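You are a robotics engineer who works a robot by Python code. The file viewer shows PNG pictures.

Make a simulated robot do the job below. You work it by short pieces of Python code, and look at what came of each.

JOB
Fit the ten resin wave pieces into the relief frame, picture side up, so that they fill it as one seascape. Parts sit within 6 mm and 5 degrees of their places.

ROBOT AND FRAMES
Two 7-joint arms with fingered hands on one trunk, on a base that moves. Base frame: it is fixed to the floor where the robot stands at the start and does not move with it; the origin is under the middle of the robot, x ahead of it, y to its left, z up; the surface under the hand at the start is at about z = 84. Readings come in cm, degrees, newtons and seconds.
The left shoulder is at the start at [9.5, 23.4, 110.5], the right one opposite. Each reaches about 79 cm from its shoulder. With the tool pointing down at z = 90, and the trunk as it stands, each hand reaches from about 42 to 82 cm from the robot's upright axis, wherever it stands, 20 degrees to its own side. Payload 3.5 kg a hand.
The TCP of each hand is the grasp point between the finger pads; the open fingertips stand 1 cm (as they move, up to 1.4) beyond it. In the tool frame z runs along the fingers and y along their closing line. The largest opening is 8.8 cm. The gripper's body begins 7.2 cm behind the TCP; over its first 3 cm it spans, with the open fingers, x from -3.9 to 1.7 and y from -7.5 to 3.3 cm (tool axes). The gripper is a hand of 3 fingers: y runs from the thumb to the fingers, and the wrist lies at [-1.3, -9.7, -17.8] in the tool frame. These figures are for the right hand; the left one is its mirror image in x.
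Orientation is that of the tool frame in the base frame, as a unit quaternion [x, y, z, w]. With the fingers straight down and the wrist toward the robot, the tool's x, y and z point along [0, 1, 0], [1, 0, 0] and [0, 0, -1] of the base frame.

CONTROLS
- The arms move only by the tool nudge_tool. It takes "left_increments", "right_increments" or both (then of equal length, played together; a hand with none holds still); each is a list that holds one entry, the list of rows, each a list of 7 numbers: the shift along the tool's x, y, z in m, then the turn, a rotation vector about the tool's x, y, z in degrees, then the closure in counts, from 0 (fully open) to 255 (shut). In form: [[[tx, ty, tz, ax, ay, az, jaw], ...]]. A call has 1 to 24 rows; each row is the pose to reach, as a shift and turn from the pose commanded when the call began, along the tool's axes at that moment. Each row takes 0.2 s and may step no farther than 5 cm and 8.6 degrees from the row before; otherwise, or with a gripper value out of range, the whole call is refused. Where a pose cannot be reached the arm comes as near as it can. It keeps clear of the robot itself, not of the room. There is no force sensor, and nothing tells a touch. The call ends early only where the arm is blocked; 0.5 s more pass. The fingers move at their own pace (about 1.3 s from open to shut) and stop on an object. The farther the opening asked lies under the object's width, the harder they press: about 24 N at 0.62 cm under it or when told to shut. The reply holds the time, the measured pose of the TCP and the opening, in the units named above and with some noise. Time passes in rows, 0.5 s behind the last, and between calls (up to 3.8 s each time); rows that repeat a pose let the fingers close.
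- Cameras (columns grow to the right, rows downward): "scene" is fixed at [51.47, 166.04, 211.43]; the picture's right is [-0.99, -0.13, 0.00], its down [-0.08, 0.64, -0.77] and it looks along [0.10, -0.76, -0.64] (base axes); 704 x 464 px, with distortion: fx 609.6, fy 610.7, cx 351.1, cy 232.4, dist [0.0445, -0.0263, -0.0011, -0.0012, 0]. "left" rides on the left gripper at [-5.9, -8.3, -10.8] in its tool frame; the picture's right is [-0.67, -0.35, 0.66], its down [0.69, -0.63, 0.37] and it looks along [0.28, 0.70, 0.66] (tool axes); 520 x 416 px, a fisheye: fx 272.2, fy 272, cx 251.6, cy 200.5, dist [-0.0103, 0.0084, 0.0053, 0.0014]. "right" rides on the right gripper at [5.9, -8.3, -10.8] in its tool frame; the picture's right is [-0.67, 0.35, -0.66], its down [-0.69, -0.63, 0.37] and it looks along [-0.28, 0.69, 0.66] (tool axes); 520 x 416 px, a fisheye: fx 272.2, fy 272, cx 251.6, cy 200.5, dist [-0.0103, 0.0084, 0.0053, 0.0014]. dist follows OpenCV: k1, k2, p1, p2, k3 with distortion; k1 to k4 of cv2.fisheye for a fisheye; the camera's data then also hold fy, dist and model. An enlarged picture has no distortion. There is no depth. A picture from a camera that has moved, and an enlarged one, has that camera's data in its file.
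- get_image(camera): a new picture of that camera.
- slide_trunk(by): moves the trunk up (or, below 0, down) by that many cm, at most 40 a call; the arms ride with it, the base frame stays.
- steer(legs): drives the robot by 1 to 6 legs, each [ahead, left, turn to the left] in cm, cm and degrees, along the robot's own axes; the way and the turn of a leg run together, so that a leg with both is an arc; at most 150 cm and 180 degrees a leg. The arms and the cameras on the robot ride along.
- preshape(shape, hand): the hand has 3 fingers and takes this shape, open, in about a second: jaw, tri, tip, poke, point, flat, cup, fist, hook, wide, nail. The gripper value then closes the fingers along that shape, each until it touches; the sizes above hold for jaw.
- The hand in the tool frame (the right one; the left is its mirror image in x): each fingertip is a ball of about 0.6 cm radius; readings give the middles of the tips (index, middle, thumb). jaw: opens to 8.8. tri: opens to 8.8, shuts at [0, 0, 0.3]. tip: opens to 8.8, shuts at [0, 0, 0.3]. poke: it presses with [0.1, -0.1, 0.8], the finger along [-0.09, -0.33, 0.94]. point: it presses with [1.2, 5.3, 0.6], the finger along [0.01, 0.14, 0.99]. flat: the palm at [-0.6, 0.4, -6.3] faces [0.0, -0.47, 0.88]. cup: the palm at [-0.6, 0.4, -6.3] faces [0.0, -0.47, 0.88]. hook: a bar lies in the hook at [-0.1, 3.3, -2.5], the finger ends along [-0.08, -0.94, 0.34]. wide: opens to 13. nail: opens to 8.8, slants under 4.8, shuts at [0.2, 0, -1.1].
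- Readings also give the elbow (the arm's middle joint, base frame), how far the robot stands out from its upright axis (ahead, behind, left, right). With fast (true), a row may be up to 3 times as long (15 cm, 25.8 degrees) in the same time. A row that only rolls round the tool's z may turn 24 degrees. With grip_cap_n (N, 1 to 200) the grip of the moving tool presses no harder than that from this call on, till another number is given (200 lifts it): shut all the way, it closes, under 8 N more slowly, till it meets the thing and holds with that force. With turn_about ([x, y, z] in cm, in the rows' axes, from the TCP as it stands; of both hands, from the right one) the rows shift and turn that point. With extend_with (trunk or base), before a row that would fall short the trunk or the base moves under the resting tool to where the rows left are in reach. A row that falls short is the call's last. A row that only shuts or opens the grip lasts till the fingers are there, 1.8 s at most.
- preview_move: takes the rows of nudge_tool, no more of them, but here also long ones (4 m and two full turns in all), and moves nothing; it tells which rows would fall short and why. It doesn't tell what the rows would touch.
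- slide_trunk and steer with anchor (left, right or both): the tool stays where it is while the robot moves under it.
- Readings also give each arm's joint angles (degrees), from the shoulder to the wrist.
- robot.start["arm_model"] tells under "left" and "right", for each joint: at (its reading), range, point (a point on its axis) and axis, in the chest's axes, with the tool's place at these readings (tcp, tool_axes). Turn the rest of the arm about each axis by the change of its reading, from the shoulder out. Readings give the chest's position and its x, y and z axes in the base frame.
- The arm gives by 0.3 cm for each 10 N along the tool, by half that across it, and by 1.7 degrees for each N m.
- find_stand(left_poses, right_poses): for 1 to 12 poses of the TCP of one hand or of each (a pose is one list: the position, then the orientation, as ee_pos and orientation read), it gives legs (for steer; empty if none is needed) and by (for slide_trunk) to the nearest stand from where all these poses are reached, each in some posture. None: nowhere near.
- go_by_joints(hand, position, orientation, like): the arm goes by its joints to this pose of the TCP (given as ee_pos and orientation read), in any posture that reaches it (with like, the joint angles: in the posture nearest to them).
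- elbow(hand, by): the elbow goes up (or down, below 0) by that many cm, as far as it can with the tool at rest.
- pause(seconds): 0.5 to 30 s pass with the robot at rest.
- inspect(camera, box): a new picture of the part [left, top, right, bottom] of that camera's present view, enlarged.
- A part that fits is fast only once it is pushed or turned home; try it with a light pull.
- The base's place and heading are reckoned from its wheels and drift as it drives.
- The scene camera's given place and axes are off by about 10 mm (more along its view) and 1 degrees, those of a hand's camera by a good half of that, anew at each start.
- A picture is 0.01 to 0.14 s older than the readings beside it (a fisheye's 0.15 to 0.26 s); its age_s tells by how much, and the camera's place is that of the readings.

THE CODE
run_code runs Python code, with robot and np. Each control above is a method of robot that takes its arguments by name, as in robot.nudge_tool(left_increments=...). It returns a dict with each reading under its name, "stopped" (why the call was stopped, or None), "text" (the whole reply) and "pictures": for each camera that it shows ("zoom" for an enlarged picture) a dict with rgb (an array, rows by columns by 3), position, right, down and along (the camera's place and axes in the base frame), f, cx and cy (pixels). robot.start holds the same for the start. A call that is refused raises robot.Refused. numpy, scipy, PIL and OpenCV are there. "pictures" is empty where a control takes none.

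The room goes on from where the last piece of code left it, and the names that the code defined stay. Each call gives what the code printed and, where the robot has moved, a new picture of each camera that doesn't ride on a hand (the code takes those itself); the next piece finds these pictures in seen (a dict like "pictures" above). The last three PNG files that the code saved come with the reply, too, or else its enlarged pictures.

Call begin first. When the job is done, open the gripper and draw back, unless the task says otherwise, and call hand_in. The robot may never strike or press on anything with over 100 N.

Request:
begin()

```text
The code runs in /workdir/runs/start0.
clock: 0.0
left_ee_pos: [45.77, 20.92, 110.31]
left_orientation: [0.706, 0.708, -0.001, 0.0]
left_opening: 8.79
left_shape: jaw
left_fingertips: [[-0.52, 4.93, 0.2], [0.97, 4.94, 0.3], [-0.08, -5.01, 0.01]]
left_joint angles: [98.7, 82.7, -47.9, 126.3, 122.8, -113.6, 105.0]
left_elbow: [25.89, 47.62, 119.34]
right_ee_pos: [42.16, -20.38, 116.22]
right_orientation: [0.707, 0.708, 0.0, -0.001]
right_opening: 8.74
right_shape: jaw
right_fingertips: [[0.44, 4.93, 0.22], [-0.92, 4.94, 0.3], [0.03, -5.03, 0.12]]
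right_joint angles: [117.4, 85.6, -56.2, 124.7, -122.8, 117.7, -151.5]
right_elbow: [23.34, -46.95, 124.09]
trunk travel left (down, up): [-17.5, 28.0]
robot x, y, heading: [-0.55, 0.06, 0.2]
stands out: [52.2, 23.0, 53.9, 53.2]
chest position: [3.5, -0.03, 109.51]
chest axes: [[0.9781, 0.0, -0.208], [0.0, 1.0, 0.0], [0.208, 0.0, 0.9781]]
at 0 s; pictures: scene
```

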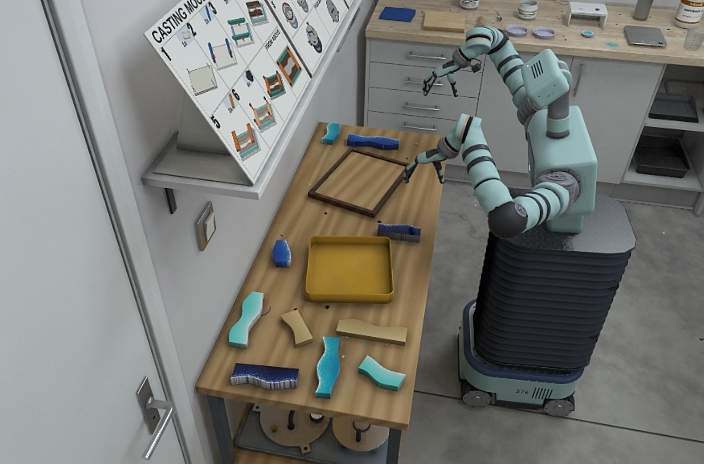

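```python
from PIL import Image
import cv2, json
def save(p,name):
    Image.fromarray(np.asarray(p['rgb']).astype(np.uint8)).save(name)
print(robot.start.keys())
print(robot.start['text'])
print(robot.start['arm_model'])
l=robot.get_image(camera='left'); r=robot.get_image(camera='right')
print(l.keys()); print({k:v for k,v in l['pictures']['left'].items() if k!='rgb'})
save(l['pictures']['left'],'l.png'); save(r['pictures']['right'],'r.png')
z=robot.inspect(camera='scene',box=[180,100,470,440])
print({k:v for k,v in z['pictures']['zoom'].items() if k!='rgb'},z['pictures']['zoom']['rgb'].shape)
save(z['pictures']['zoom'],'z.png')
```

```text
dict_keys(['stopped', 'text', 'clock', 'left_ee_pos', 'left_orientation', 'left_opening', 'left_shape', 'left_fingertips', 'left_joint angles', 'left_elbow', 'right_ee_pos', 'right_orientation', 'right_opening', 'right_shape', 'right_fingertips', 'right_joint angles', 'right_elbow', 'trunk travel left (down, up)', 'robot x, y, heading', 'stands out', 'chest position', 'chest axes', 'pictures', 'arm_model'])
clock: 0.0
left_ee_pos: [45.77, 20.92, 110.31]
left_orientation: [0.706, 0.708, -0.001, 0.0]
left_opening: 8.79
left_shape: jaw
left_fingertips: [[-0.52, 4.93, 0.2], [0.97, 4.94, 0.3], [-0.08, -5.01, 0.01]]
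left_joint angles: [98.7, 82.7, -47.9, 126.3, 122.8, -113.6, 105.0]
left_elbow: [25.89, 47.62, 119.34]
right_ee_pos: [42.16, -20.38, 116.22]
right_orientation: [0.707, 0.708, 0.0, -0.001]
right_opening: 8.74
right_shape: jaw
right_fingertips: [[0.44, 4.93, 0.22], [-0.92, 4.94, 0.3], [0.03, -5.03, 0.12]]
right_joint angles: [117.4, 85.6, -56.2, 124.7, -122.8, 117.7, -151.5]
right_elbow: [23.34, -46.95, 124.09]
trunk travel left (down, up): [-17.5, 28.0]
robot x, y, heading: [-0.55, 0.06, 0.2]
stands out: [52.2, 23.0, 53.9, 53.2]
chest position: [3.5, -0.03, 109.51]
chest axes: [[0.9781, 0.0, -0.208], [0.0, 1.0, 0.0], [0.208, 0.0, 0.9781]]
{'left': {'at': [98.69, 82.66, -47.89, 126.33, 122.85, -113.63, 105.02], 'range': [[-66.0, 170.0], [-23.0, 147.0], [-147.0, 147.0], [2.0, 144.0], [-164.0, 164.0], [-164.0, 164.0], [-172.0, 172.0]], 'point': [[3.63, 17.3, 0.07], [5.59, 23.36, 2.26], [9.29, 31.04, 5.25], [19.55, 47.47, 14.06], [23.4, 40.11, 18.86], [27.52, 22.17, 25.1], [31.68, 22.17, 21.5]], 'axis': [[0.0009, -0.9553, -0.2955], [-0.1541, -0.2922, 0.9439], [-0.4094, -0.8505, -0.3301], [0.7173, -0.0765, -0.6926], [-0.2117, 0.9231, -0.3212], [-0.9257, 0.2234, -0.3052], [-0.7561, -0.0003, 0.6544]], 'slides': [False, False, False, False, False, False, False], 'tcp': [40.73, 20.9, 9.75], 'tool_axes': [[-0.0009, 1.0, -0.0007], [0.9777, 0.0011, 0.2101], [0.2101, -0.0005, -0.9777]]}, 'right': {'at': [117.39, 85.62, -56.24, 124.68, -122.77, 117.74, -151.48], 'range': [[-66.0, 170.0], [-23.0, 147.0], [-147.0, 147.0], [2.0, 144.0], [-164.0, 164.0], [-164.0, 164.0], [-172.0, 172.0]], 'point': [[3.63, -17.3, 0.07], [5.39, -23.18, 2.85], [8.33, -30.76, 6.8], [16.42, -46.87, 18.11], [19.42, -39.52, 23.49], [22.68, -21.56, 30.2], [26.83, -21.56, 26.59]], 'axis': [[-0.0009, -0.9553, 0.2955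], [0.4628, -0.2623, -0.8467], [0.325, -0.8385, 0.4374], [-0.8431, -0.0473, 0.5358], [0.1674, 0.9236, 0.345], [0.1068, 0.7612, -0.6397], [0.7556, 0.0006, -0.655]], 'slides': [False, False, False, False, False, False, False], 'tcp': [35.87, -20.28, 14.83], 'tool_axes': [[-0.0005, 1.0, 0.0004], [0.9779, 0.0004, 0.2093], [0.2093, 0.0005, -0.9779]]}}
dict_keys(['stopped', 'text', 'taken', 'pictures'])
{'position': array([ 37.35,  14.94, 120.97]), 'right': array([-0.3491, -0.6707, -0.6545]), 'down': array([-0.6302,  0.6849, -0.3657]), 'along': array([ 0.6935,  0.2848, -0.6617]), 'f': 272.2, 'cx': 251.6, 'cy': 200.5, 'fy': 272.0, 'dist': array([-0.0103,  0.0084,  0.0053,  0.0014]), 'model': 'fisheye', 'age_s': 0.172}
{'position': array([ 51.47, 166.04, 211.43]), 'right': array([-0.9918, -0.1275,  0.    ]), 'down': array([-0.082 ,  0.6376, -0.766 ]), 'along': array([ 0.0977, -0.7597, -0.6429]), 'f': 830.6, 'cx': 387.0, 'cy': 179.5, 'age_s': 0.044} (461, 704, 3)
at 0 s; pictures: l.png, r.png, z.png
```

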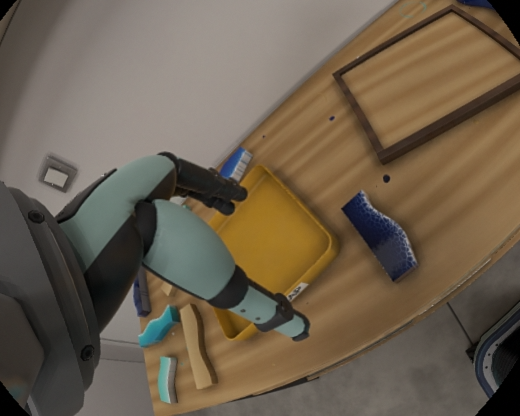

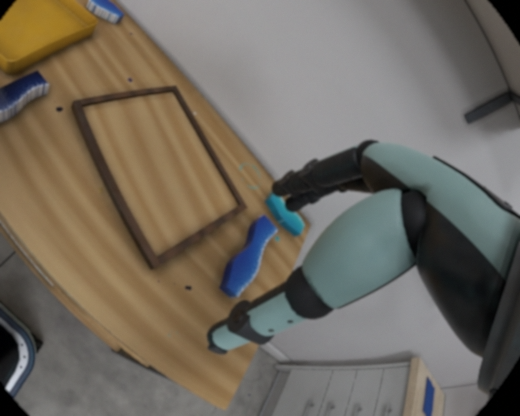

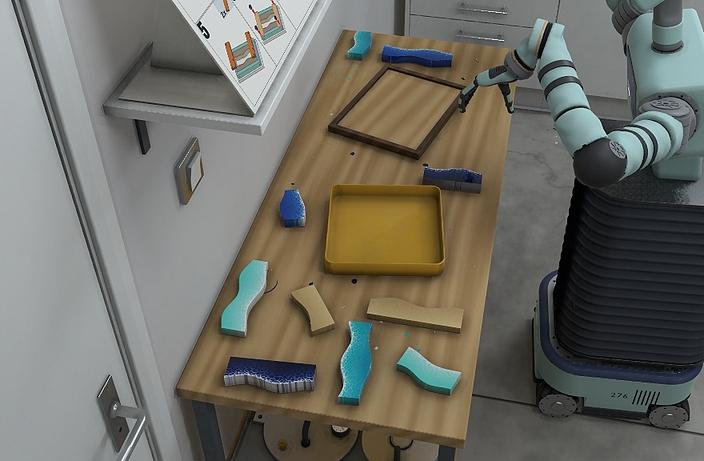

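```python
z=robot.inspect(camera='scene',box=[220,280,420,410]); save(z['pictures']['zoom'],'z1.png'); Z1=z['pictures']['zoom']
z=robot.inspect(camera='scene',box=[260,115,440,275]); save(z['pictures']['zoom'],'z2.png'); Z2=z['pictures']['zoom']
z=robot.inspect(camera='scene',box=[140,0,380,200]); save(z['pictures']['zoom'],'z3.png')
```

```text
at 0 s; pictures: z1.png, z2.png, z3.png
```

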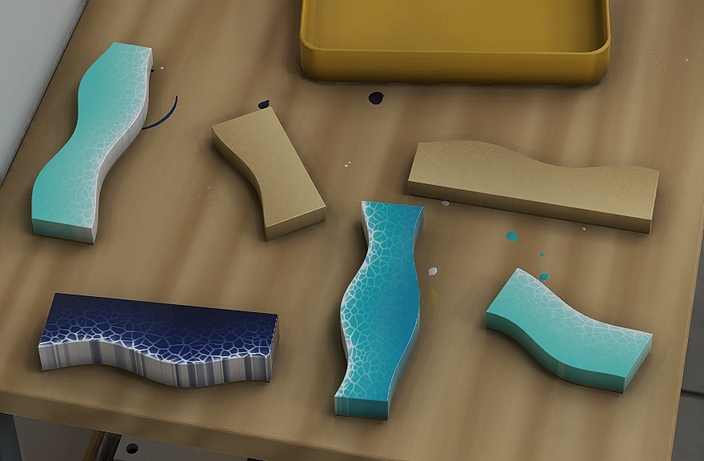

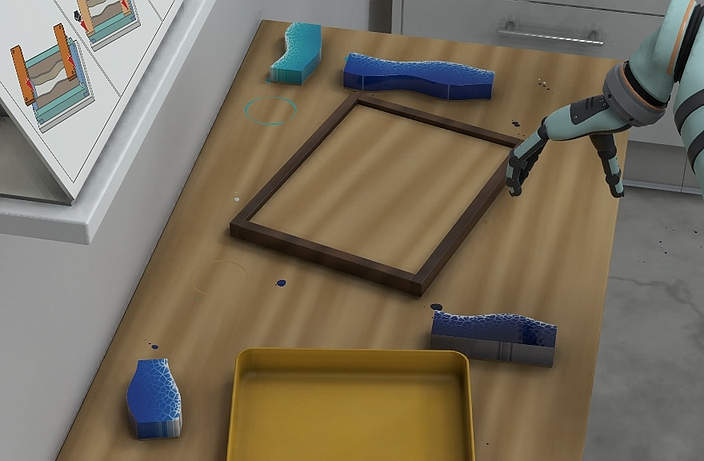

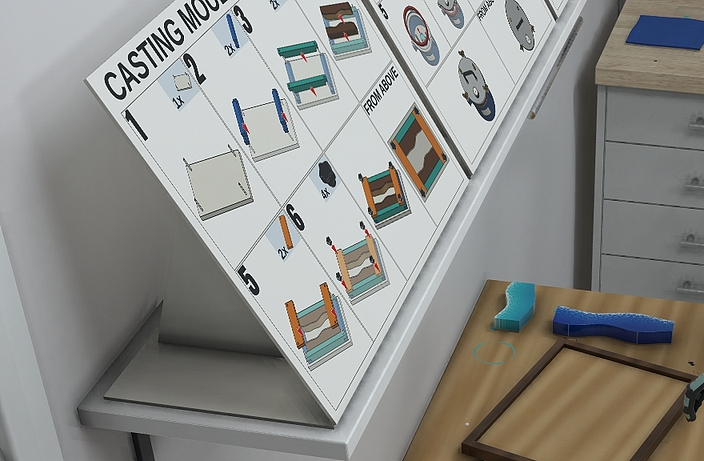

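```python
from scipy.spatial.transform import Rotation as Rot
def camR(p): 
    M=np.array([p['right'],p['down'],p['along']],float)
    u,s,vt=np.linalg.svd(M); return u@vt
def proj(p,P):
    P=np.asarray(P,float); sh=P.shape[:-1]; P=P.reshape(-1,3)
    c=(P-np.asarray(p['position']))@camR(p).T
    fx=p['f']; fy=p.get('fy',fx); d=p.get('dist',None)
    if p.get('model')=='fisheye':
        r=np.hypot(c[:,0],c[:,1])+1e-12; th=np.arctan2(r,c[:,2])
        td=th*(1+d[0]*th**2+d[1]*th**4+d[2]*th**6+d[3]*th**8)
        x=c[:,0]/r*td; y=c[:,1]/r*td
    else:
        zz=np.where(c[:,2]>1e-3,c[:,2],1e-3)
        x=c[:,0]/zz; y=c[:,1]/zz
        if d is not None:
            r2=x*x+y*y; k=1+d[0]*r2+d[1]*r2*r2+d[4]*r2**3
            x,y=x*k+2*d[2]*x*y+d[3]*(r2+2*x*x), y*k+d[2]*(r2+2*y*y)+2*d[3]*x*y
    return np.stack([fx*x+p['cx'],fy*y+p['cy']],-1).reshape(sh+(2,))
def ray(p,uv):
    uv=np.asarray(uv,float).reshape(-1,2)
    fx=p['f']; fy=p.get('fy',fx); d=p.get('dist',None)
    x=(uv[:,0]-p['cx'])/fx; y=(uv[:,1]-p['cy'])/fy
    if p.get('model')=='fisheye':
        td=np.hypot(x,y)+1e-12; th=td.copy()
        for i in range(20): th=td/(1+d[0]*th**2+d[1]*th**4+d[2]*th**6+d[3]*th**8)
        c=np.stack([x/td*np.sin(th),y/td*np.sin(th),np.cos(th)],-1)
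    else:
        if d is not None:
            K=np.array([[fx,0,p['cx']],[0,fy,p['cy']],[0,0,1]])
            q=cv2.undistortPoints(uv.reshape(-1,1,2),K,np.array(d,float)).reshape(-1,2); x,y=q[:,0],q[:,1]
        c=np.stack([x,y,np.ones_like(x)],-1); c/=np.linalg.norm(c,axis=1,keepdims=True)
    return c@camR(p)
def onz(p,uv,z):
    d=ray(p,uv); o=np.asarray(p['position'],float)
    return o+d*((z-o[2])/d[:,2])[:,None]
def topdown(p,z,xr,yr,s=10,grid=5):
    # image: up = +x, left = +y
    xs=np.arange(xr[1],xr[0],-1/s); ys=np.arange(yr[1],yr[0],-1/s)
    X,Y=np.meshgrid(xs,ys,indexing='ij')
    uv=proj(p,np.stack([X,Y,np.full_like(X,z)],-1)).astype(np.float32)
    im=cv2.remap(np.asarray(p['rgb']).astype(np.uint8),uv[...,0],uv[...,1],cv2.INTER_CUBIC)
    if grid: im=drawgrid(im,xr,yr,s,grid)
    return im
def drawgrid(im,xr,yr,s,grid):
    im=im.copy()
    for x in np.arange(np.ceil(xr[0]/grid)*grid,xr[1],grid):
        r=int(round((xr[1]-x)*s)); cv2.putText(im,'%g'%x,(0,r),0,0.4,(255,255,0),1)
        for y in np.arange(np.ceil(yr[0]/grid)*grid,yr[1],grid):
            c=int(round((yr[1]-y)*s)); cv2.drawMarker(im,(c,r),(255,0,0),cv2.MARKER_CROSS,5,1)
    for y in np.arange(np.ceil(yr[0]/grid)*grid,yr[1],grid):
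        c=int(round((yr[1]-y)*s)); cv2.putText(im,'%g'%y,(c-8,10),0,0.4,(255,255,0),1)
    return im
def sv(im,n): Image.fromarray(im).save(n)
S0=robot.start['pictures']['scene']
sv(topdown(S0,84,(20,100),(-60,100),8,10),'a.png')
sv(topdown(l['pictures']['left'],84,(20,100),(-60,100),8,10),'b.png')
sv(topdown(r['pictures']['right'],84,(20,100),(-60,100),8,10),'c.png')
```

```text
at 0 s; pictures: a.png, b.png, c.png
```

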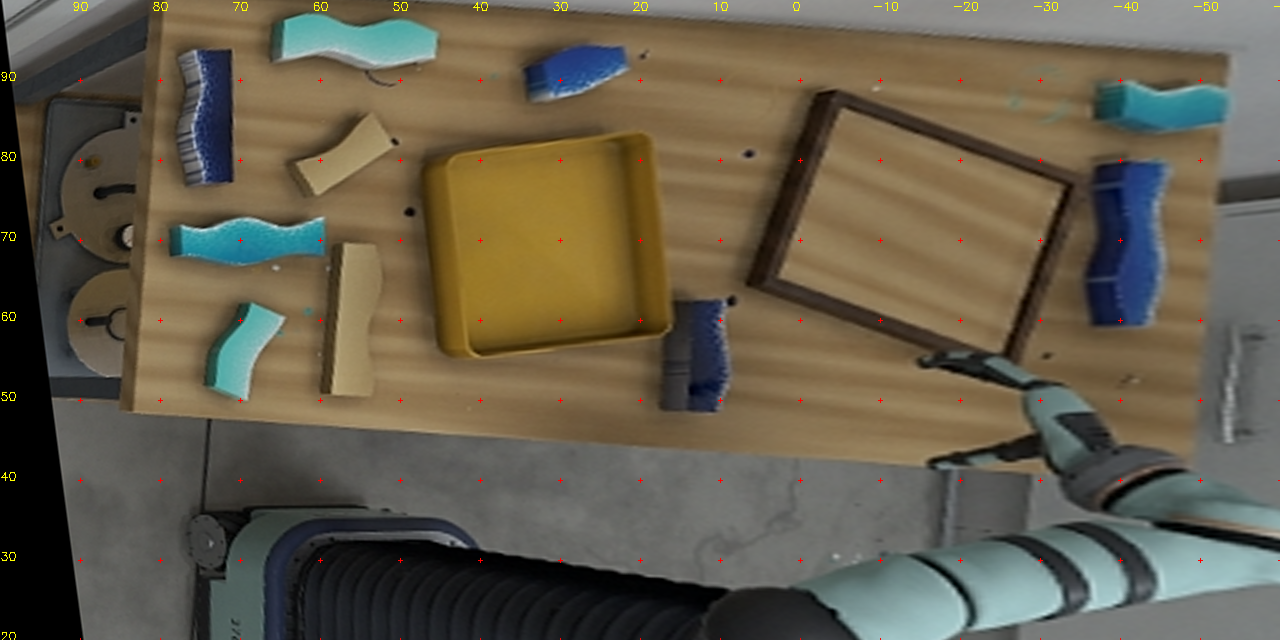

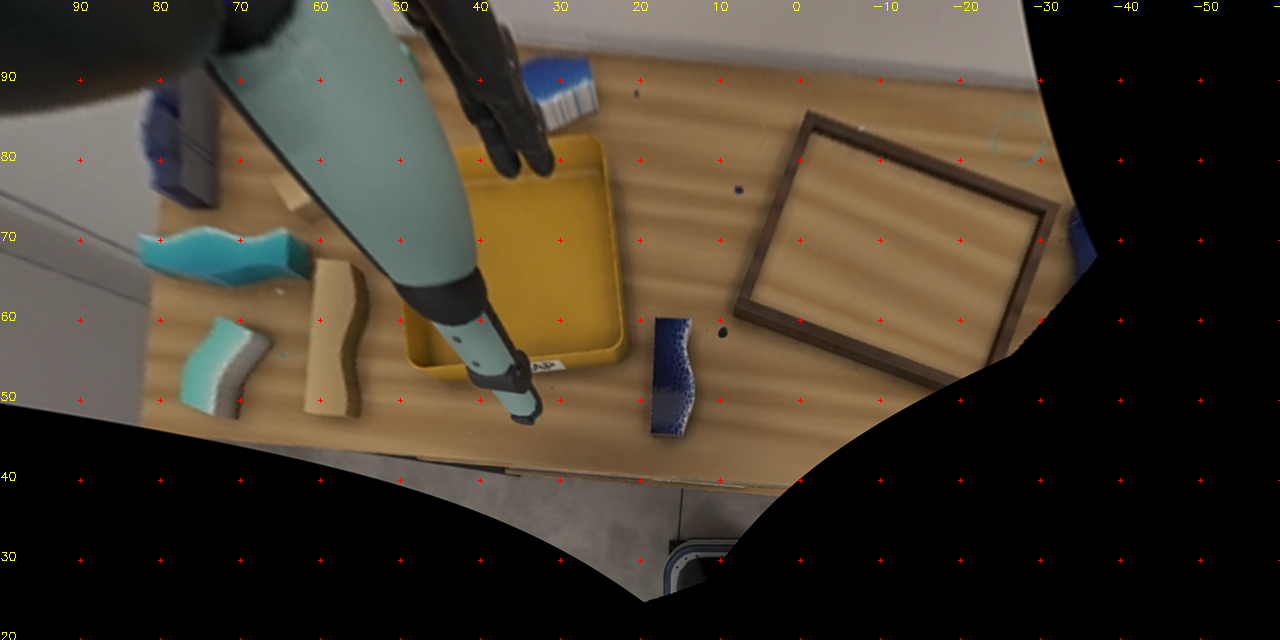

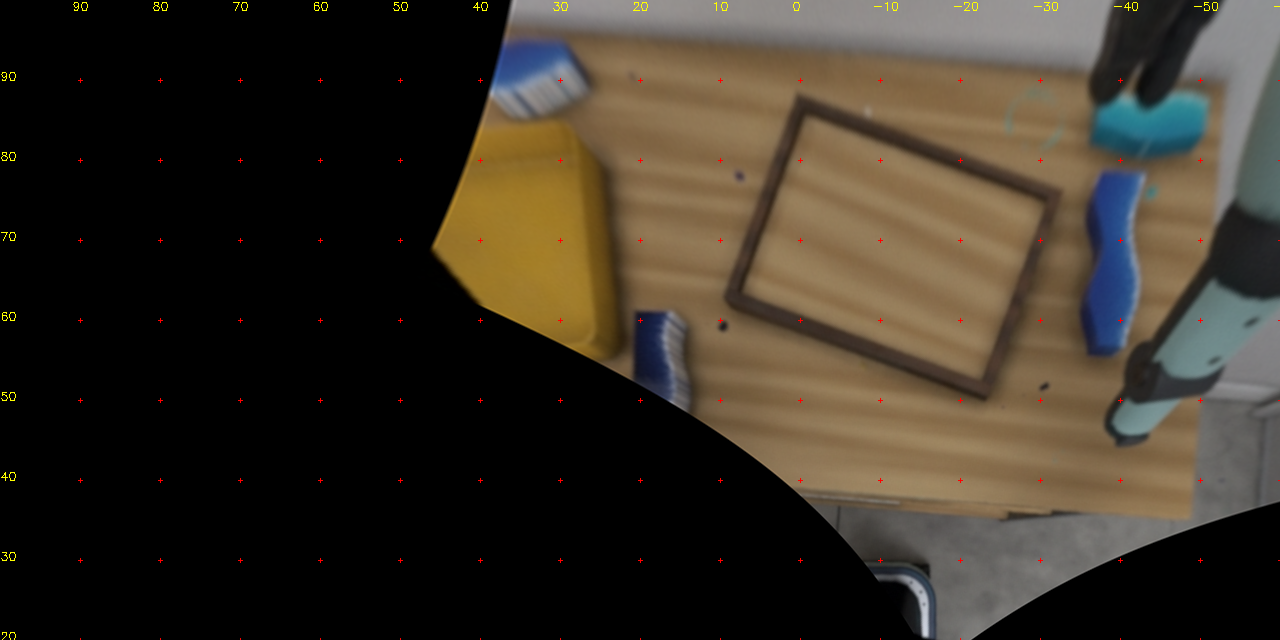

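```python
z=robot.inspect(camera='left',box=[320,0,520,170]); save(z['pictures']['zoom'],'z1.png'); print({k:v for k,v in z['pictures']['zoom'].items() if k!='rgb'},z['pictures']['zoom']['rgb'].shape)
z=robot.inspect(camera='left',box=[325,185,435,285]); save(z['pictures']['zoom'],'z2.png'); print({k:v for k,v in z['pictures']['zoom'].items() if k!='rgb'},z['pictures']['zoom']['rgb'].shape)
z=robot.inspect(camera='right',box=[60,70,320,300]); save(z['pictures']['zoom'],'z3.png'); print({k:v for k,v in z['pictures']['zoom'].items() if k!='rgb'},z['pictures']['zoom']['rgb'].shape)
# shelf
for zz in [110,120,125,130,135,140]:
    print(zz,onz(S0,[[143,180],[260,195],[360,8]],zz).round(1).tolist())
print(z['text'])
```

```text
{'position': array([ 37.35,  14.94, 120.97]), 'right': array([-0.3491, -0.6707, -0.6545]), 'down': array([-0.6302,  0.6849, -0.3657]), 'along': array([ 0.6935,  0.2848, -0.6617]), 'f': 256.3, 'cx': -29.8, 'cy': 549.4, 'age_s': 0.172} (520, 520, 3)
{'position': array([ 37.35,  14.94, 120.97]), 'right': array([-0.3491, -0.6707, -0.6545]), 'down': array([-0.6302,  0.6849, -0.3657]), 'along': array([ 0.6935,  0.2848, -0.6617]), 'f': 932.0, 'cx': -258.4, 'cy': 111.9, 'age_s': 0.172} (520, 520, 3)
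{'position': array([ 33.82, -14.45, 127.14]), 'right': array([ 0.3507, -0.669 ,  0.6553]), 'down': array([-0.6304, -0.6861, -0.3631]), 'along': array([ 0.6925, -0.2858, -0.6623]), 'f': 424.5, 'cx': 400.9, 'cy': 296.8, 'age_s': 0.208} (520, 520, 3)
110 [[128.9, 30.7, 110.0], [94.1, 33.4, 110.0], [83.0, -111.6, 110.0]]
120 [[121.3, 44.0, 120.0], [89.9, 46.4, 120.0], [79.9, -84.2, 120.0]]
125 [[117.5, 50.7, 125.0], [87.8, 53.0, 125.0], [78.4, -70.5, 125.0]]
130 [[113.6, 57.4, 130.0], [85.7, 59.5, 130.0], [76.8, -56.8, 130.0]]
135 [[109.8, 64.1, 135.0], [83.6, 66.1, 135.0], [75.3, -43.2, 135.0]]
140 [[106.0, 70.7, 140.0], [81.5, 72.6, 140.0], [73.7, -29.5, 140.0]]
1.56 times; it has an f, cx and cy of its own
at 0 s; pictures: z1.png, z2.png, z3.png
```

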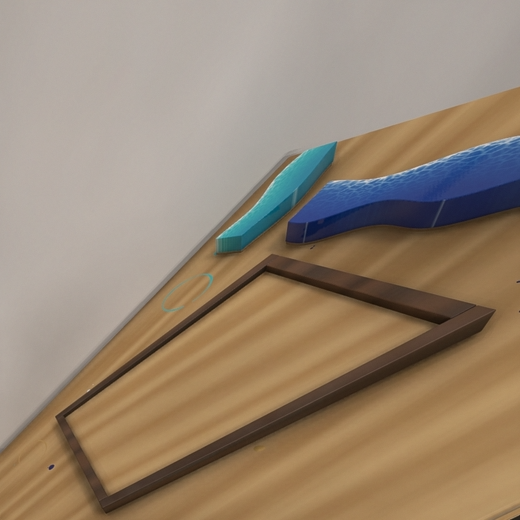

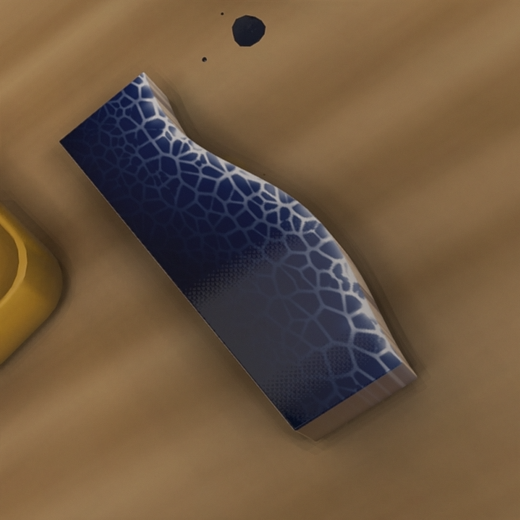

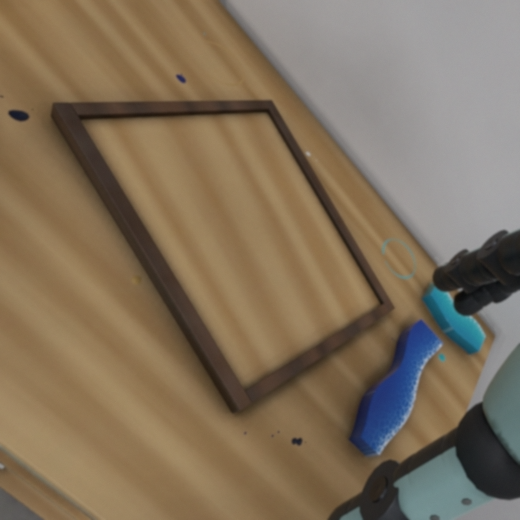

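```python
import time
ST=dict(robot.start)
cmd={}; jaw={'left':0,'right':0}
def meas(h,st=None):
    st=st or ST
    return np.array(st[h+'_ee_pos'],float),Rot.from_quat(st[h+'_orientation']).as_matrix()
def sync(h=None):
    for k in ([h] if h else ['left','right']): cmd[k]=meas(k)
sync()
def upd(res):
    global ST
    if 'left_ee_pos' in res: ST=res
    return res
def Rdown(yaw=0,tilt=0,roll=0):
    # yaw about base z; tilt about tool x; roll about tool y
    R0=np.array([[0,1,0],[1,0,0],[0,0,-1.]]).T
    return Rot.from_euler('z',yaw,degrees=True).as_matrix()@R0@Rot.from_euler('x',tilt,degrees=True).as_matrix()@Rot.from_euler('y',roll,degrees=True).as_matrix()
def mkrows(h,wps,step=4.0,astep=7.5):
    p0,R0=cmd[h]; rows=[]; pp,Rp=p0,R0; poses=[]
    for w in wps:
        p,R=np.array(w[0],float),w[1]; j=w[2] if len(w)>2 and w[2] is not None else jaw[h]
        rv=Rot.from_matrix(Rp.T@R).as_rotvec()
        n=max(1,int(np.ceil(np.linalg.norm(p-pp)/step-1e-6)),int(np.ceil(np.degrees(np.linalg.norm(rv))/astep-1e-6)))
        for i in range(1,n+1):
            poses.append((pp+(p-pp)*i/n,Rp@Rot.from_rotvec(rv*i/n).as_matrix(),j))
        pp,Rp=p,R
    return poses
def torows(h,poses):
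    p0,R0=cmd[h]
    return [[*map(float,R0.T@(p-p0)/100),*map(float,Rot.from_matrix(R0.T@R).as_rotvec(degrees=True)),float(j)] for p,R,j in poses]
def err(h):
    p,R=meas(h); pc,Rc=cmd[h]
    return p-pc,Rot.from_matrix(R@Rc.T).as_rotvec(degrees=True)
def yawof(R): return np.degrees(np.arctan2(R[1,1],R[0,1]))
def path(h,wps,step=4.0,astep=7.5,quiet=False,**kw):
    poses=mkrows(h,wps,step,astep)
    while poses:
        n=min(20,len(poses))
        ch,poses=poses[:n],poses[n:]
        res=upd(robot.nudge_tool(**{h+'_increments':[torows(h,ch)]},**kw))
        cmd[h]=(ch[-1][0],ch[-1][1]); jaw[h]=ch[-1][2]
        dp,dr=err(h)
        if res['stopped'] or np.linalg.norm(dp)>1.0 or np.linalg.norm(dr)>4:
            print('!! stopped',res['stopped'],dp.round(2),dr.round(1)); print(res['text']); sync(h); return False
    if not quiet: print(h,'at',ST[h+'_ee_pos'],'yaw %.1f'%yawof(meas(h)[1]),'err',dp.round(2),dr.round(1),'open',ST[h+'_opening'],'t',ST['clock'])
    return True
def go(h,p,R=None,j=None,**kw):
    return path(h,[(p,cmd[h][1] if R is None else R,j)],**kw)
def prev(h,wps):
    p0,R0=cmd[h]
    rows=torows(h,[(np.array(w[0],float),w[1],jaw[h]) for w in wps])
    res=robot.preview_move(**{h+'_increments':[rows]}); return res['text']
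print(prev('left',[([50,5,104],Rdown(0))]))
print(prev('right',[([35,-35,116],Rdown(0))]))
go('right',[36,-36,116],Rdown(-10))
go('left',[52,2,106],Rdown(0))
print(ST['text'])
l=robot.get_image(camera='left'); save(l['pictures']['left'],'l.png'); print(l['text'],l['taken'])
```

```text
every row is in reach
left fingertips at the last pose, as now bent (base frame): [[54.7, 4.5, 103.9], [54.8, 5.9, 103.8], [44.8, 5.0, 104.0]]
right hand would fall short: row 1 (row 1: joint 7 at its end (1 is at the shoulder); short by 0.5 cm and 0.0 degrees; another posture of the arm reaches the last pose; with extend_with the robot looks for a place from which the rows are in reach)
right fingertips at the last pose, as now bent (base frame): [[39.7, -34.4, 116.0], [39.8, -35.8, 115.9], [29.8, -34.9, 116.1]]
right at [35.61, -35.71, 116.15] yaw -10.0 err [-0.39  0.29  0.15] [-0.2  0.   0. ] open 8.75 t 2.3
left at [51.69, 1.79, 106.4] yaw 0.2 err [-0.31 -0.21  0.4 ] [-0.1  0.1  0.2] open 8.79 t 4.7
clock: 4.7
left_ee_pos: [51.69, 1.79, 106.4]
left_orientation: [0.706, 0.708, -0.001, 0.0]
left_opening: 8.79
left_shape: jaw
left_fingertips: [[-0.52, 4.93, 0.2], [0.97, 4.94, 0.3], [-0.08, -5.01, 0.01]]
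left_joint angles: [109.7, 44.4, -64.1, 105.0, 109.8, -117.9, 121.8]
left_elbow: [37.31, 31.26, 118.96]
right_ee_pos: [35.58, -35.75, 116.17]
right_orientation: [0.766, 0.643, 0.0, 0.001]
right_opening: 8.75
right_shape: jaw
right_fingertips: [[0.44, 4.93, 0.22], [-0.92, 4.94, 0.3], [0.03, -5.03, 0.12]]
right_joint angles: [110.8, 120.3, -53.5, 128.8, -110.6, 110.9, -167.2]
right_elbow: [6.39, -51.61, 120.58]
left joints allow a turn about the tool's z of: [130.0, -70.0]
trunk travel left (down, up): [-17.5, 28.0]
robot x, y, heading: [-0.55, 0.06, 0.2]
stands out: [58.1, 23.0, 36.7, 59.4]
chest position: [3.55, -0.16, 109.47]
chest axes: [[0.9784, 0.0002, -0.2067], [0.0, 1.0, 0.0011], [0.2067, -0.0011, 0.9784]]
taken
at 5 s; pictures: scene, l.png
```

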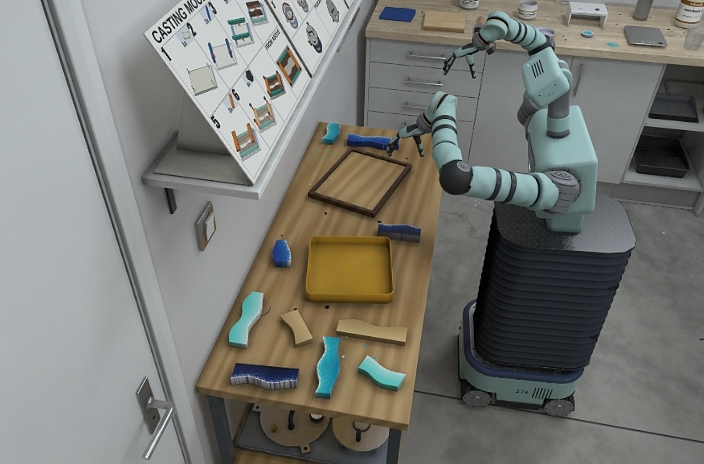

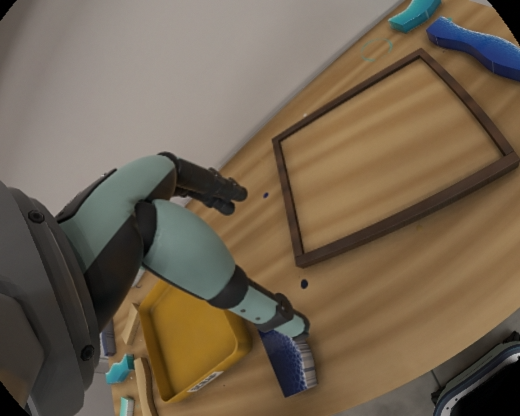

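```python
for i in range(3):
    upd(robot.pause(seconds=0.5)); print(ST['left_ee_pos'],ST['left_orientation'],ST['right_ee_pos'],ST['clock'])
def zoom(cam,box):
    return robot.inspect(camera=cam,box=[int(round(b)) for b in box])['pictures']['zoom']
def shot(cam): return robot.get_image(camera=cam)['pictures'][cam]
p=shot('left'); print(p['position'],p['along'])
pm,Rm=meas('left'); print(Rm.T@(p['position']-pm), (camR(p)@Rm).round(4))
go('left',[52,2,104]); go('left',[52,4,104]);go('left',[54,4,104]);go('left',[52,2,106])
```

```text
[51.7, 1.78, 106.39] [0.706, 0.708, -0.001, 0.0] [35.57, -35.59, 116.22] 5.2
[51.7, 1.78, 106.39] [0.706, 0.708, -0.001, 0.0] [35.57, -35.58, 116.22] 5.7
[51.7, 1.78, 106.39] [0.706, 0.708, -0.001, 0.0] [35.57, -35.58, 116.23] 6.2
[ 43.32  -4.1  117.11] [ 0.693   0.2864 -0.6617]
[ -5.87139765  -8.41176988 -10.69981388] [[-0.6685 -0.3494  0.6565]
 [ 0.6867 -0.6288  0.3647]
 [ 0.2854  0.6947  0.6603]]
left at [51.81, 1.95, 104.29] yaw 0.2 err [-0.19 -0.05  0.29] [-0.1  0.1  0.2] open 8.79 t 7.0
left at [51.69, 4.08, 104.18] yaw -0.0 err [-0.31  0.08  0.18] [-0.2  0.1  0. ] open 8.79 t 7.6
left at [53.76, 3.86, 104.17] yaw 0.2 err [-0.24 -0.14  0.17] [-0.   0.   0.2] open 8.79 t 8.4
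left at [51.47, 2.02, 105.92] yaw 0.2 err [-0.53  0.02 -0.08] [-0.1  0.1  0.2] open 8.79 t 9.2
at 9 s; pictures: scene
```

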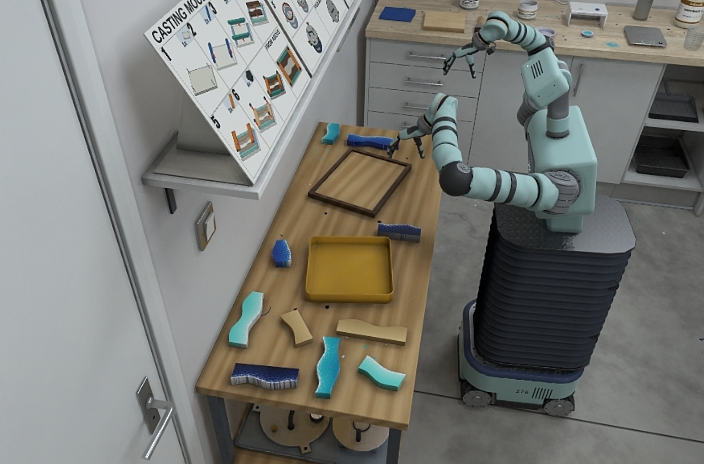

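```python
def goto(h,p,R=None,j=None,tol=0.06,it=3,**kw):
    p=np.array(p,float); R=meas(h)[1] if R is None else R
    sync(h); ok=go(h,p,R,j,quiet=True,**kw)
    for i in range(it):
        pm,Rm=meas(h)
        if not ok or (np.linalg.norm(pm-p)<tol and np.degrees(Rot.from_matrix(Rm@R.T).magnitude())<0.4): break
        sync(h); ok=go(h,p,R,j,quiet=True)
    pm,Rm=meas(h)
    print(h,'at',ST[h+'_ee_pos'],'yaw %.1f'%yawof(Rm),'err',(pm-p).round(2),Rot.from_matrix(Rm@R.T).as_rotvec(degrees=True).round(1),'open',ST[h+'_opening'],'t',ST['clock'])
    return ok
def zoomat(cam,P,half,pic=None):
    pic=pic or shot(cam)
    uv=proj(pic,np.array(P,float)); H,W=pic['rgb'].shape[:2]
    b=[max(0,uv[0]-half),max(0,uv[1]-half),min(W,uv[0]+half),min(H,uv[1]+half)]
    if b[2]-b[0]<20 or b[3]-b[1]<20: return None
    return zoom(cam,b)
LM0={'a':[58.7,9.6,84],'b':[76.5,7.6,84],'c':[88.5,20.5,84],'d':[51.7,-30.5,84],'w':[84.2,-7.7,84]}
t=time.time()
pic=shot('left'); ims=[]
for k,P in LM0.items():
    z=zoomat('left',P,35,pic)
    if z is None: continue
    im=z['rgb'].copy(); uv=proj(z,np.array(P,float)); cv2.drawMarker(im,tuple(int(x) for x in uv),(255,0,0),cv2.MARKER_CROSS,15,1); ims.append(cv2.resize(im,(300,300)))
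print(time.time()-t)
sv(np.hstack(ims),'a.png')
```

```text
8.230518341064453
at 9 s; pictures: a.png
```

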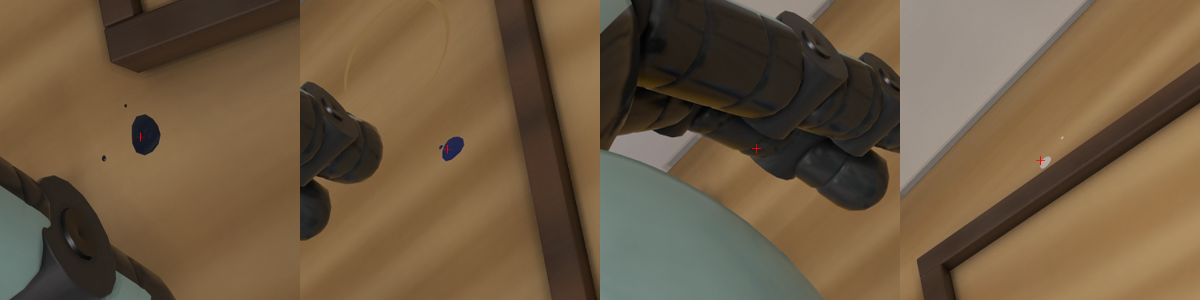

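```python
LM0={'a':[58.8,9.5,84],'b':[76.6,7.6,84],'c':[88.5,20.5,84],'d':[51.7,-30.5,84]}
CAL=[]
def calview(cam,LMs=None):
    upd(robot.pause(seconds=0.5))
    pic=shot(cam); zs={}
    for k,P in (LMs or LM0).items():
        uv=proj(pic,np.array(P,float))
        if not(15<uv[0]<505 and 15<uv[1]<400): continue
        z=zoomat(cam,P,40,pic)
        if z is not None: zs[k]=z
    CAL.append(dict(cam=cam,pic=pic,z=zs,st=dict(ST)))
calview('left')
for p,R in [([55,22,104],Rdown(0)),([58,18,100],Rdown(-35)),([66,28,104],Rdown(-60)),([68,12,104],Rdown(-20,20)),([55,5,100],Rdown(30)),([55,-8,102],Rdown(30,10)),([60,10,100],Rdown(10,-15,15))]:
    tx=prev('left',[(p,R)]); print(tx.split('\n')[0])
    if 'every row' in tx:
        sync('left'); go('left',p,R); calview('left')
ims=[]
for v in CAL:
    row=[]
    for k in LM0:
        if k in v['z']:
            z=v['z'][k]; im=z['rgb'].copy(); uv=proj(z,np.array(LM0[k],float)); cv2.drawMarker(im,tuple(int(x) for x in uv),(255,0,0),cv2.MARKER_CROSS,25,2); row.append(cv2.resize(im,(160,160),interpolation=cv2.INTER_AREA))
        else: row.append(np.zeros((160,160,3),np.uint8))
    ims.append(np.vstack(row))
sv(np.hstack(ims),'a.png')
```

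```text
every row is in reach
left at [55.2, 21.9, 104.18] yaw 0.2 err [ 0.2  -0.1   0.18] [-0.1  0.1  0.2] open 8.79 t 11.5
every row is in reach
left at [58.2, 18.15, 100.12] yaw -35.2 err [0.2  0.15 0.12] [ 0.  -0.3 -0.2] open 8.79 t 13.6
every row is in reach
left at [65.9, 27.97, 104.3] yaw -60.1 err [-0.1  -0.03  0.3 ] [-0.1 -0.1 -0.1] open 8.79 t 15.9
every row is in reach
left at [68.19, 11.81, 103.77] yaw -20.1 err [ 0.19 -0.19 -0.23] [ 0.   0.1 -0.1] open 8.79 t 18.9
every row is in reach
left at [54.9, 5.0, 99.77] yaw 30.2 err [-0.1   0.   -0.23] [0.3 0.1 0.2] open 8.79 t 22.2
every row is in reach
left at [55.07, -8.03, 102.24] yaw 29.9 err [ 0.07 -0.03  0.24] [-0.1 -0.  -0.1] open 8.79 t 24.0
every row is in reach
left at [60.18, 10.25, 100.04] yaw 10.2 err [0.18 0.25 0.04] [0.1 0.  0.3] open 8.79 t 26.0
at 26 s; pictures: scene, a.png
```

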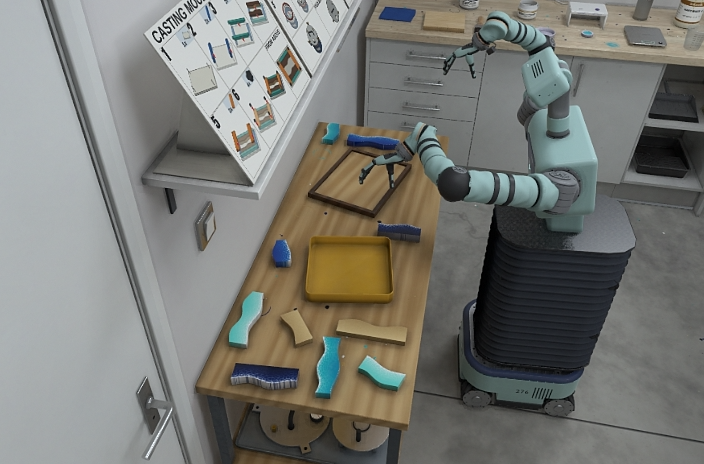

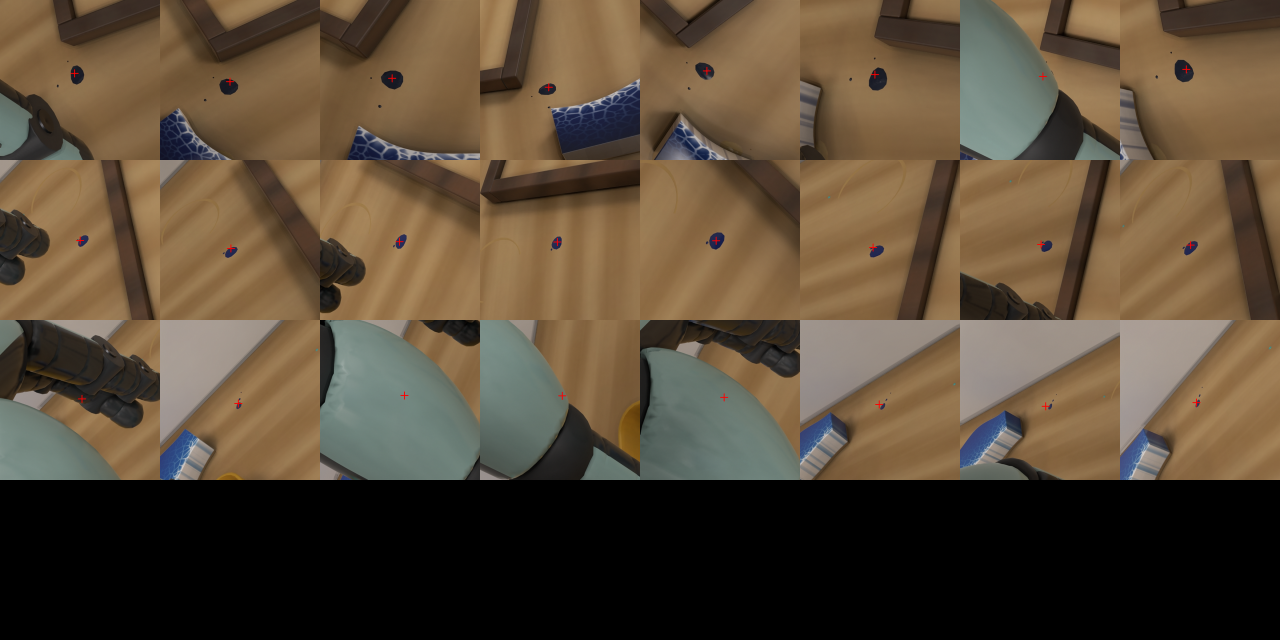

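```python
for p,R in [([62,-8,104],Rdown(-15)),([62,-10,98],Rdown(-30)),([58,-12,104],Rdown(0,15)),([72,8,96],Rdown(0,0)),([62,14,93],Rdown(-10,0)),([66,14,104],Rdown(-50,10))]:
    tx=prev('left',[(p,R)]); print(tx.split('\n')[0])
    if 'every row' in tx:
        sync('left'); go('left',p,R); calview('left')
def blob(z,P,rad=1.5,s=40):
    P=np.array(P,float)
    im=topdown(z,P[2],(P[0]-rad,P[0]+rad),(P[1]-rad,P[1]+rad),s,0).astype(float)
    bg=np.median(im.reshape(-1,3),axis=0)
    if not(bg[0]>bg[1]>bg[2] and bg[0]>bg[2]*1.3 and bg[0]>90): return None
    m=((im[...,0]<bg[0]*0.62)&(im[...,2]>im[...,0]*0.85)).astype(np.uint8)
    n,lab,stt,cen=cv2.connectedComponentsWithStats(m)
    if n<2: return None
    i=1+np.argmax(stt[1:,4]); 
    if stt[i,0]==0 or stt[i,1]==0 or stt[i,0]+stt[i,2]>=m.shape[1] or stt[i,1]+stt[i,3]>=m.shape[0]: return None
    Q=np.array([P[0]+rad-cen[i,1]/s,P[1]+rad-cen[i,0]/s,P[2]])
    return proj(z,Q),Q,stt[i,4]/s/s
OBS=[]
for i,v in enumerate(CAL):
    for k,z in v['z'].items():
        b=blob(z,LM0[k])
        if b is not None: OBS.append((i,k,z,b[0])); print(i,k,b[1].round(2),round(b[2],2))
```

```text
every row is in reach
left at [62.05, -7.91, 104.14] yaw -15.1 err [0.05 0.09 0.14] [-0.1  0.1 -0.1] open 8.79 t 28.0
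every row is in reach
left at [62.01, -9.9, 97.66] yaw -29.7 err [ 0.01  0.1  -0.34] [-0.2 -0.1  0.3] open 8.79 t 29.6
every row is in reach
left at [58.38, -12.07, 104.08] yaw -0.2 err [ 0.38 -0.07  0.08] [ 0.1  0.2 -0.2] open 8.79 t 31.7
every row is in reach
left at [71.81, 8.13, 96.17] yaw 0.2 err [-0.19  0.13  0.17] [0.2 0.2 0.2] open 8.79 t 34.1
every row is in reach
left at [62.22, 13.88, 92.78] yaw -9.7 err [ 0.22 -0.12 -0.22] [-0.2 -0.5  0.3] open 8.79 t 35.6
every row is in reach
left at [65.74, 14.22, 104.14] yaw -50.5 err [-0.26  0.22  0.14] [-0.4  0.2 -0.4] open 8.79 t 37.8
0 a [58.59  9.4  84.  ] 1.21
0 b [76.32  7.37 84.  ] 0.94
1 a [58.59  9.87 84.  ] 1.21
1 b [76.26  7.87 84.  ] 0.94
1 c [88.2 20.6 84. ] 0.37
2 a [58.78  9.57 84.  ] 1.22
2 b [76.47  7.56 84.  ] 0.94
3 a [58.96  9.68 84.  ] 1.18
3 b [76.67  7.65 84.  ] 0.95
4 a [58.95  9.57 84.  ] 1.18
4 b [76.59  7.57 84.  ] 0.96
5 a [58.47  9.34 84.  ] 1.22
5 b [76.07  7.35 84.  ] 0.94
5 c [87.89 20.   84.  ] 0.36
6 b [76.19  7.   84.  ] 0.94
6 c [88.04 19.69 84.  ] 0.35
7 a [58.79  9.73 84.  ] 1.23
7 b [76.41  7.71 84.  ] 0.94
7 c [88.28 20.4  84.  ] 0.35
9 b [76.75  6.84 84.  ] 0.94
9 c [88.77 19.65 84.  ] 0.33
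10 a [58.69  8.95 84.  ] 1.17
11 b [76.64  7.44 84.  ] 0.94
12 a [58.7   9.45 84.  ] 1.22
12 b [76.08  7.49 84.  ] 0.92
13 a [58.88  9.43 84.  ] 1.22
13 b [76.58  7.42 84.  ] 0.96
at 38 s; pictures: scene, 124_zoom.png, 125_zoom.png, 126_zoom.png
```

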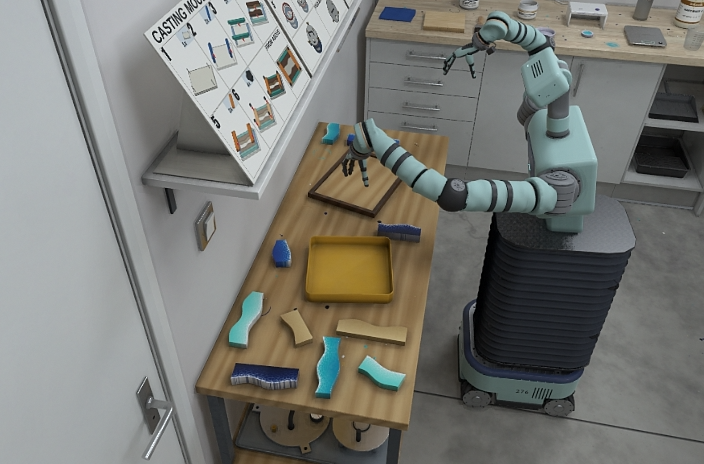

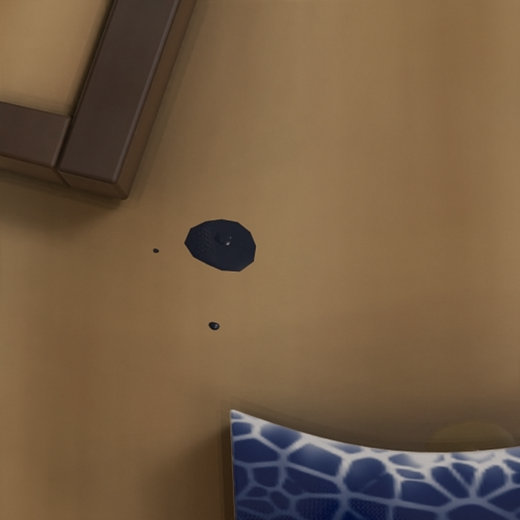

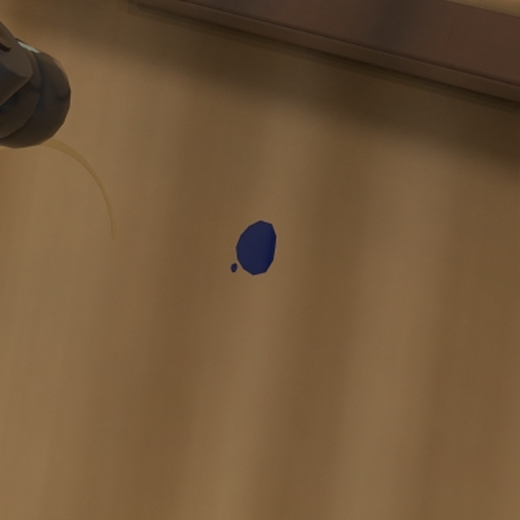

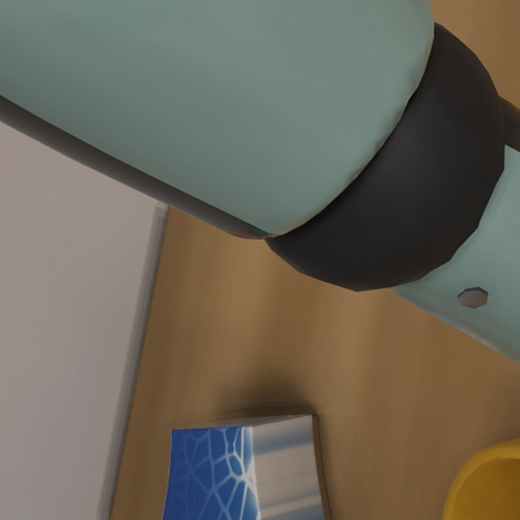

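```python
from scipy.optimize import least_squares
def corr(p,x):
    q=dict(p); R=camR(p); R2=Rot.from_rotvec(np.radians(x[3:6])).as_matrix()@R
    q['position']=np.asarray(p['position'],float)+R.T@x[:3]; q['right'],q['down'],q['along']=R2
    return q
keys=['a','b','c']
def resid(x):
    out=[]
    for i,k,z,uv in OBS:
        q=corr(z,x[:6]); j=keys.index(k); P=np.array([x[7+2*j],x[8+2*j],x[6]])
        d=ray(q,uv)[0]; v=P-q['position']; out+=list(v-d*(v@d))
    return np.r_[out,x[:3]*0.05/0.5,x[3:6]*0.05/0.5]
x0=np.r_[np.zeros(6),84,np.array([LM0[k][:2] for k in keys]).ravel()]
s=least_squares(resid,x0); print(s.x.round(2)); rr=s.fun[:-6].reshape(-1,3)
for o,r_ in zip(OBS,rr): print(o[0],o[1],r_.round(2))
print(np.sqrt((rr**2).sum(1).mean()))
print(np.sqrt(np.diag(np.linalg.inv(s.jac.T@s.jac))).round(2)*0.1)
```

```text
[-1.800e-01 -1.200e-01 -9.000e-01 -4.000e-02 -2.000e-01  4.400e-01
  8.388e+01  5.846e+01  9.240e+00  7.667e+01  7.260e+00  8.883e+01
  2.035e+01]
0 a [ 0.02 -0.05 -0.01]
0 b [ 0.03 -0.03  0.02]
1 a [-0.02 -0.02 -0.  ]
1 b [-0.03 -0.   -0.03]
1 c [-0.   -0.06 -0.01]
2 a [-0.05 -0.01 -0.02]
2 b [-0.04 -0.01 -0.03]
3 a [-0.01  0.04 -0.03]
3 b [ 0.01  0.03 -0.01]
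4 a [-0.06 -0.04  0.  ]
4 b [-0.03 -0.06 -0.01]
5 a [-0.02  0.05  0.02]
5 b [-0.03  0.04 -0.01]
5 c [-0.01  0.02  0.  ]
6 b [-0.02  0.01 -0.01]
6 c [ 0.01 -0.01  0.  ]
7 a [-0.01 -0.05 -0.02]
7 b [ 0.02 -0.01  0.02]
7 c [0.02 0.02 0.05]
9 b [-0.04  0.01 -0.04]
9 c [-0.02  0.02 -0.  ]
10 a [0.04 0.02 0.02]
11 b [ 0.03 -0.02  0.01]
12 a [0.03 0.05 0.01]
12 b [0.04 0.06 0.04]
13 a [0.07 0.   0.  ]
13 b [ 0.06 -0.    0.04]
0.051567296903245054
[0.172 0.133 0.106 0.144 0.192 0.1   0.143 0.059 0.069 0.055 0.062 0.121
 0.1  ]
at 38 s; pictures: none, as the robot has not moved
```

```python
np.set_printoptions(suppress=True,precision=3,linewidth=160)
CX={'left':s.x[:6].copy(),'right':np.zeros(6)}
ZT=83.9
def cshot(cam): return corr(shot(cam),CX[cam])
def czoom(cam,box): return corr(zoom(cam,box),CX[cam])
def zoomP(cam,Ps,pic=None,m=6):
    pic=pic or cshot(cam); uv=proj(pic,np.array(Ps,float)); H,W=pic['rgb'].shape[:2]
    b=[max(0,uv[:,0].min()-m),max(0,uv[:,1].min()-m),min(W,uv[:,0].max()+m),min(H,uv[:,1].max()+m)]
    if b[2]-b[0]<10 or b[3]-b[1]<10: return None
    return czoom(cam,b)
def boxpts(xr,yr,zs=(83.9,87)):
    return [[x,y,z] for x in np.linspace(*xr,3) for y in np.linspace(*yr,3) for z in zs]
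def tiles(cam,xr,yr,nx,ny,zs=(83.9,87),pic=None):
    pic=pic or cshot(cam); out=[]
    X=np.linspace(*xr,nx+1); Y=np.linspace(*yr,ny+1)
    for i in range(nx):
        for j in range(ny):
            z=zoomP(cam,boxpts(X[i:i+2],Y[j:j+2],zs),pic)
            if z is not None: out.append(z)
    return [pic]+out
def sample(views,P):
    # best-resolution sample of 3D points P (..,3)
    out=np.zeros(P.shape[:-1]+(3,),np.uint8); best=np.zeros(P.shape[:-1])
    for v in views:
        uv=proj(v,P).astype(np.float32); H,W=v['rgb'].shape[:2]
        c=(P-v['position'])@camR(v).T; cs=c[...,2]/np.linalg.norm(c,axis=-1)
        q=np.full(cs.shape,v['f']*0.9) if v.get('model')=='fisheye' else v['f']/np.maximum(cs,0.05)**1.5
        ok=(uv[...,0]>1)&(uv[...,0]<W-2)&(uv[...,1]>1)&(uv[...,1]<H-2)&(q>best)&((cs>0.05)|(v.get('model')=='fisheye'))
        im=cv2.remap(np.asarray(v['rgb']).astype(np.uint8),uv[...,0],uv[...,1],cv2.INTER_CUBIC)
        out[ok]=im[ok]; best[ok]=q[ok]
    return out
def mosaic(views,z,xr,yr,s=20,grid=5):
    xs=np.arange(xr[1],xr[0],-1/s); ys=np.arange(yr[1],yr[0],-1/s)
    X,Y=np.meshgrid(xs,ys,indexing='ij')
    im=sample(views,np.stack([X,Y,np.full_like(X,z)],-1))
    return drawgrid(im,xr,yr,s,grid) if grid else im
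sync('left'); go('left',[68,6,108],Rdown(-15,20)); upd(robot.pause(seconds=0.5))
VA=tiles('left',(46,90),(-36,12),3,3)
sv(mosaic(VA,85.3,(46,90),(-36,12),20),'a.png'); save(VA[0],'l.png')
```

```text
!! stopped None [-0.03  1.48 -0.83] [-0.8 -1.4 -6.1]
clock: 39.7
left_ee_pos: [67.97, 7.48, 107.17]
left_orientation: [0.814, 0.558, -0.093, -0.13]
left_opening: 8.79
left_shape: jaw
left_fingertips: [[-0.52, 4.93, 0.2], [0.97, 4.94, 0.3], [-0.08, -5.01, 0.01]]
left_joint angles: [118.6, 16.6, -58.4, 8.5, 114.2, -107.4, 31.2]
left_elbow: [37.42, 15.92, 119.34]
left hand out of reach, approached as far as the arm can: row 5 (row 5: the arm is stretched; short by 1.8 cm and 6.0 degrees)
right_ee_pos: [35.73, -35.64, 116.14]
right_orientation: [0.766, 0.643, -0.001, 0.001]
right_opening: 8.75
right_shape: jaw
right_fingertips: [[0.44, 4.93, 0.22], [-0.92, 4.94, 0.3], [0.03, -5.03, 0.12]]
right_joint angles: [111.0, 120.1, -52.8, 128.6, -110.8, 111.9, -167.6]
right_elbow: [6.77, -51.63, 120.26]
left joints allow a turn about the tool's z of: [0.0, -30.0]
trunk travel left (down, up): [-17.5, 28.0]
robot x, y, heading: [-0.55, 0.06, 0.2]
stands out: [75.0, 23.0, 30.3, 59.4]
chest position: [3.64, -0.07, 109.27]
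chest axes: [[0.9776, 0.0002, -0.2104], [0.0, 1.0, 0.001], [0.2104, -0.0009, 0.9776]]
at 40 s; pictures: scene, a.png, l.png
```

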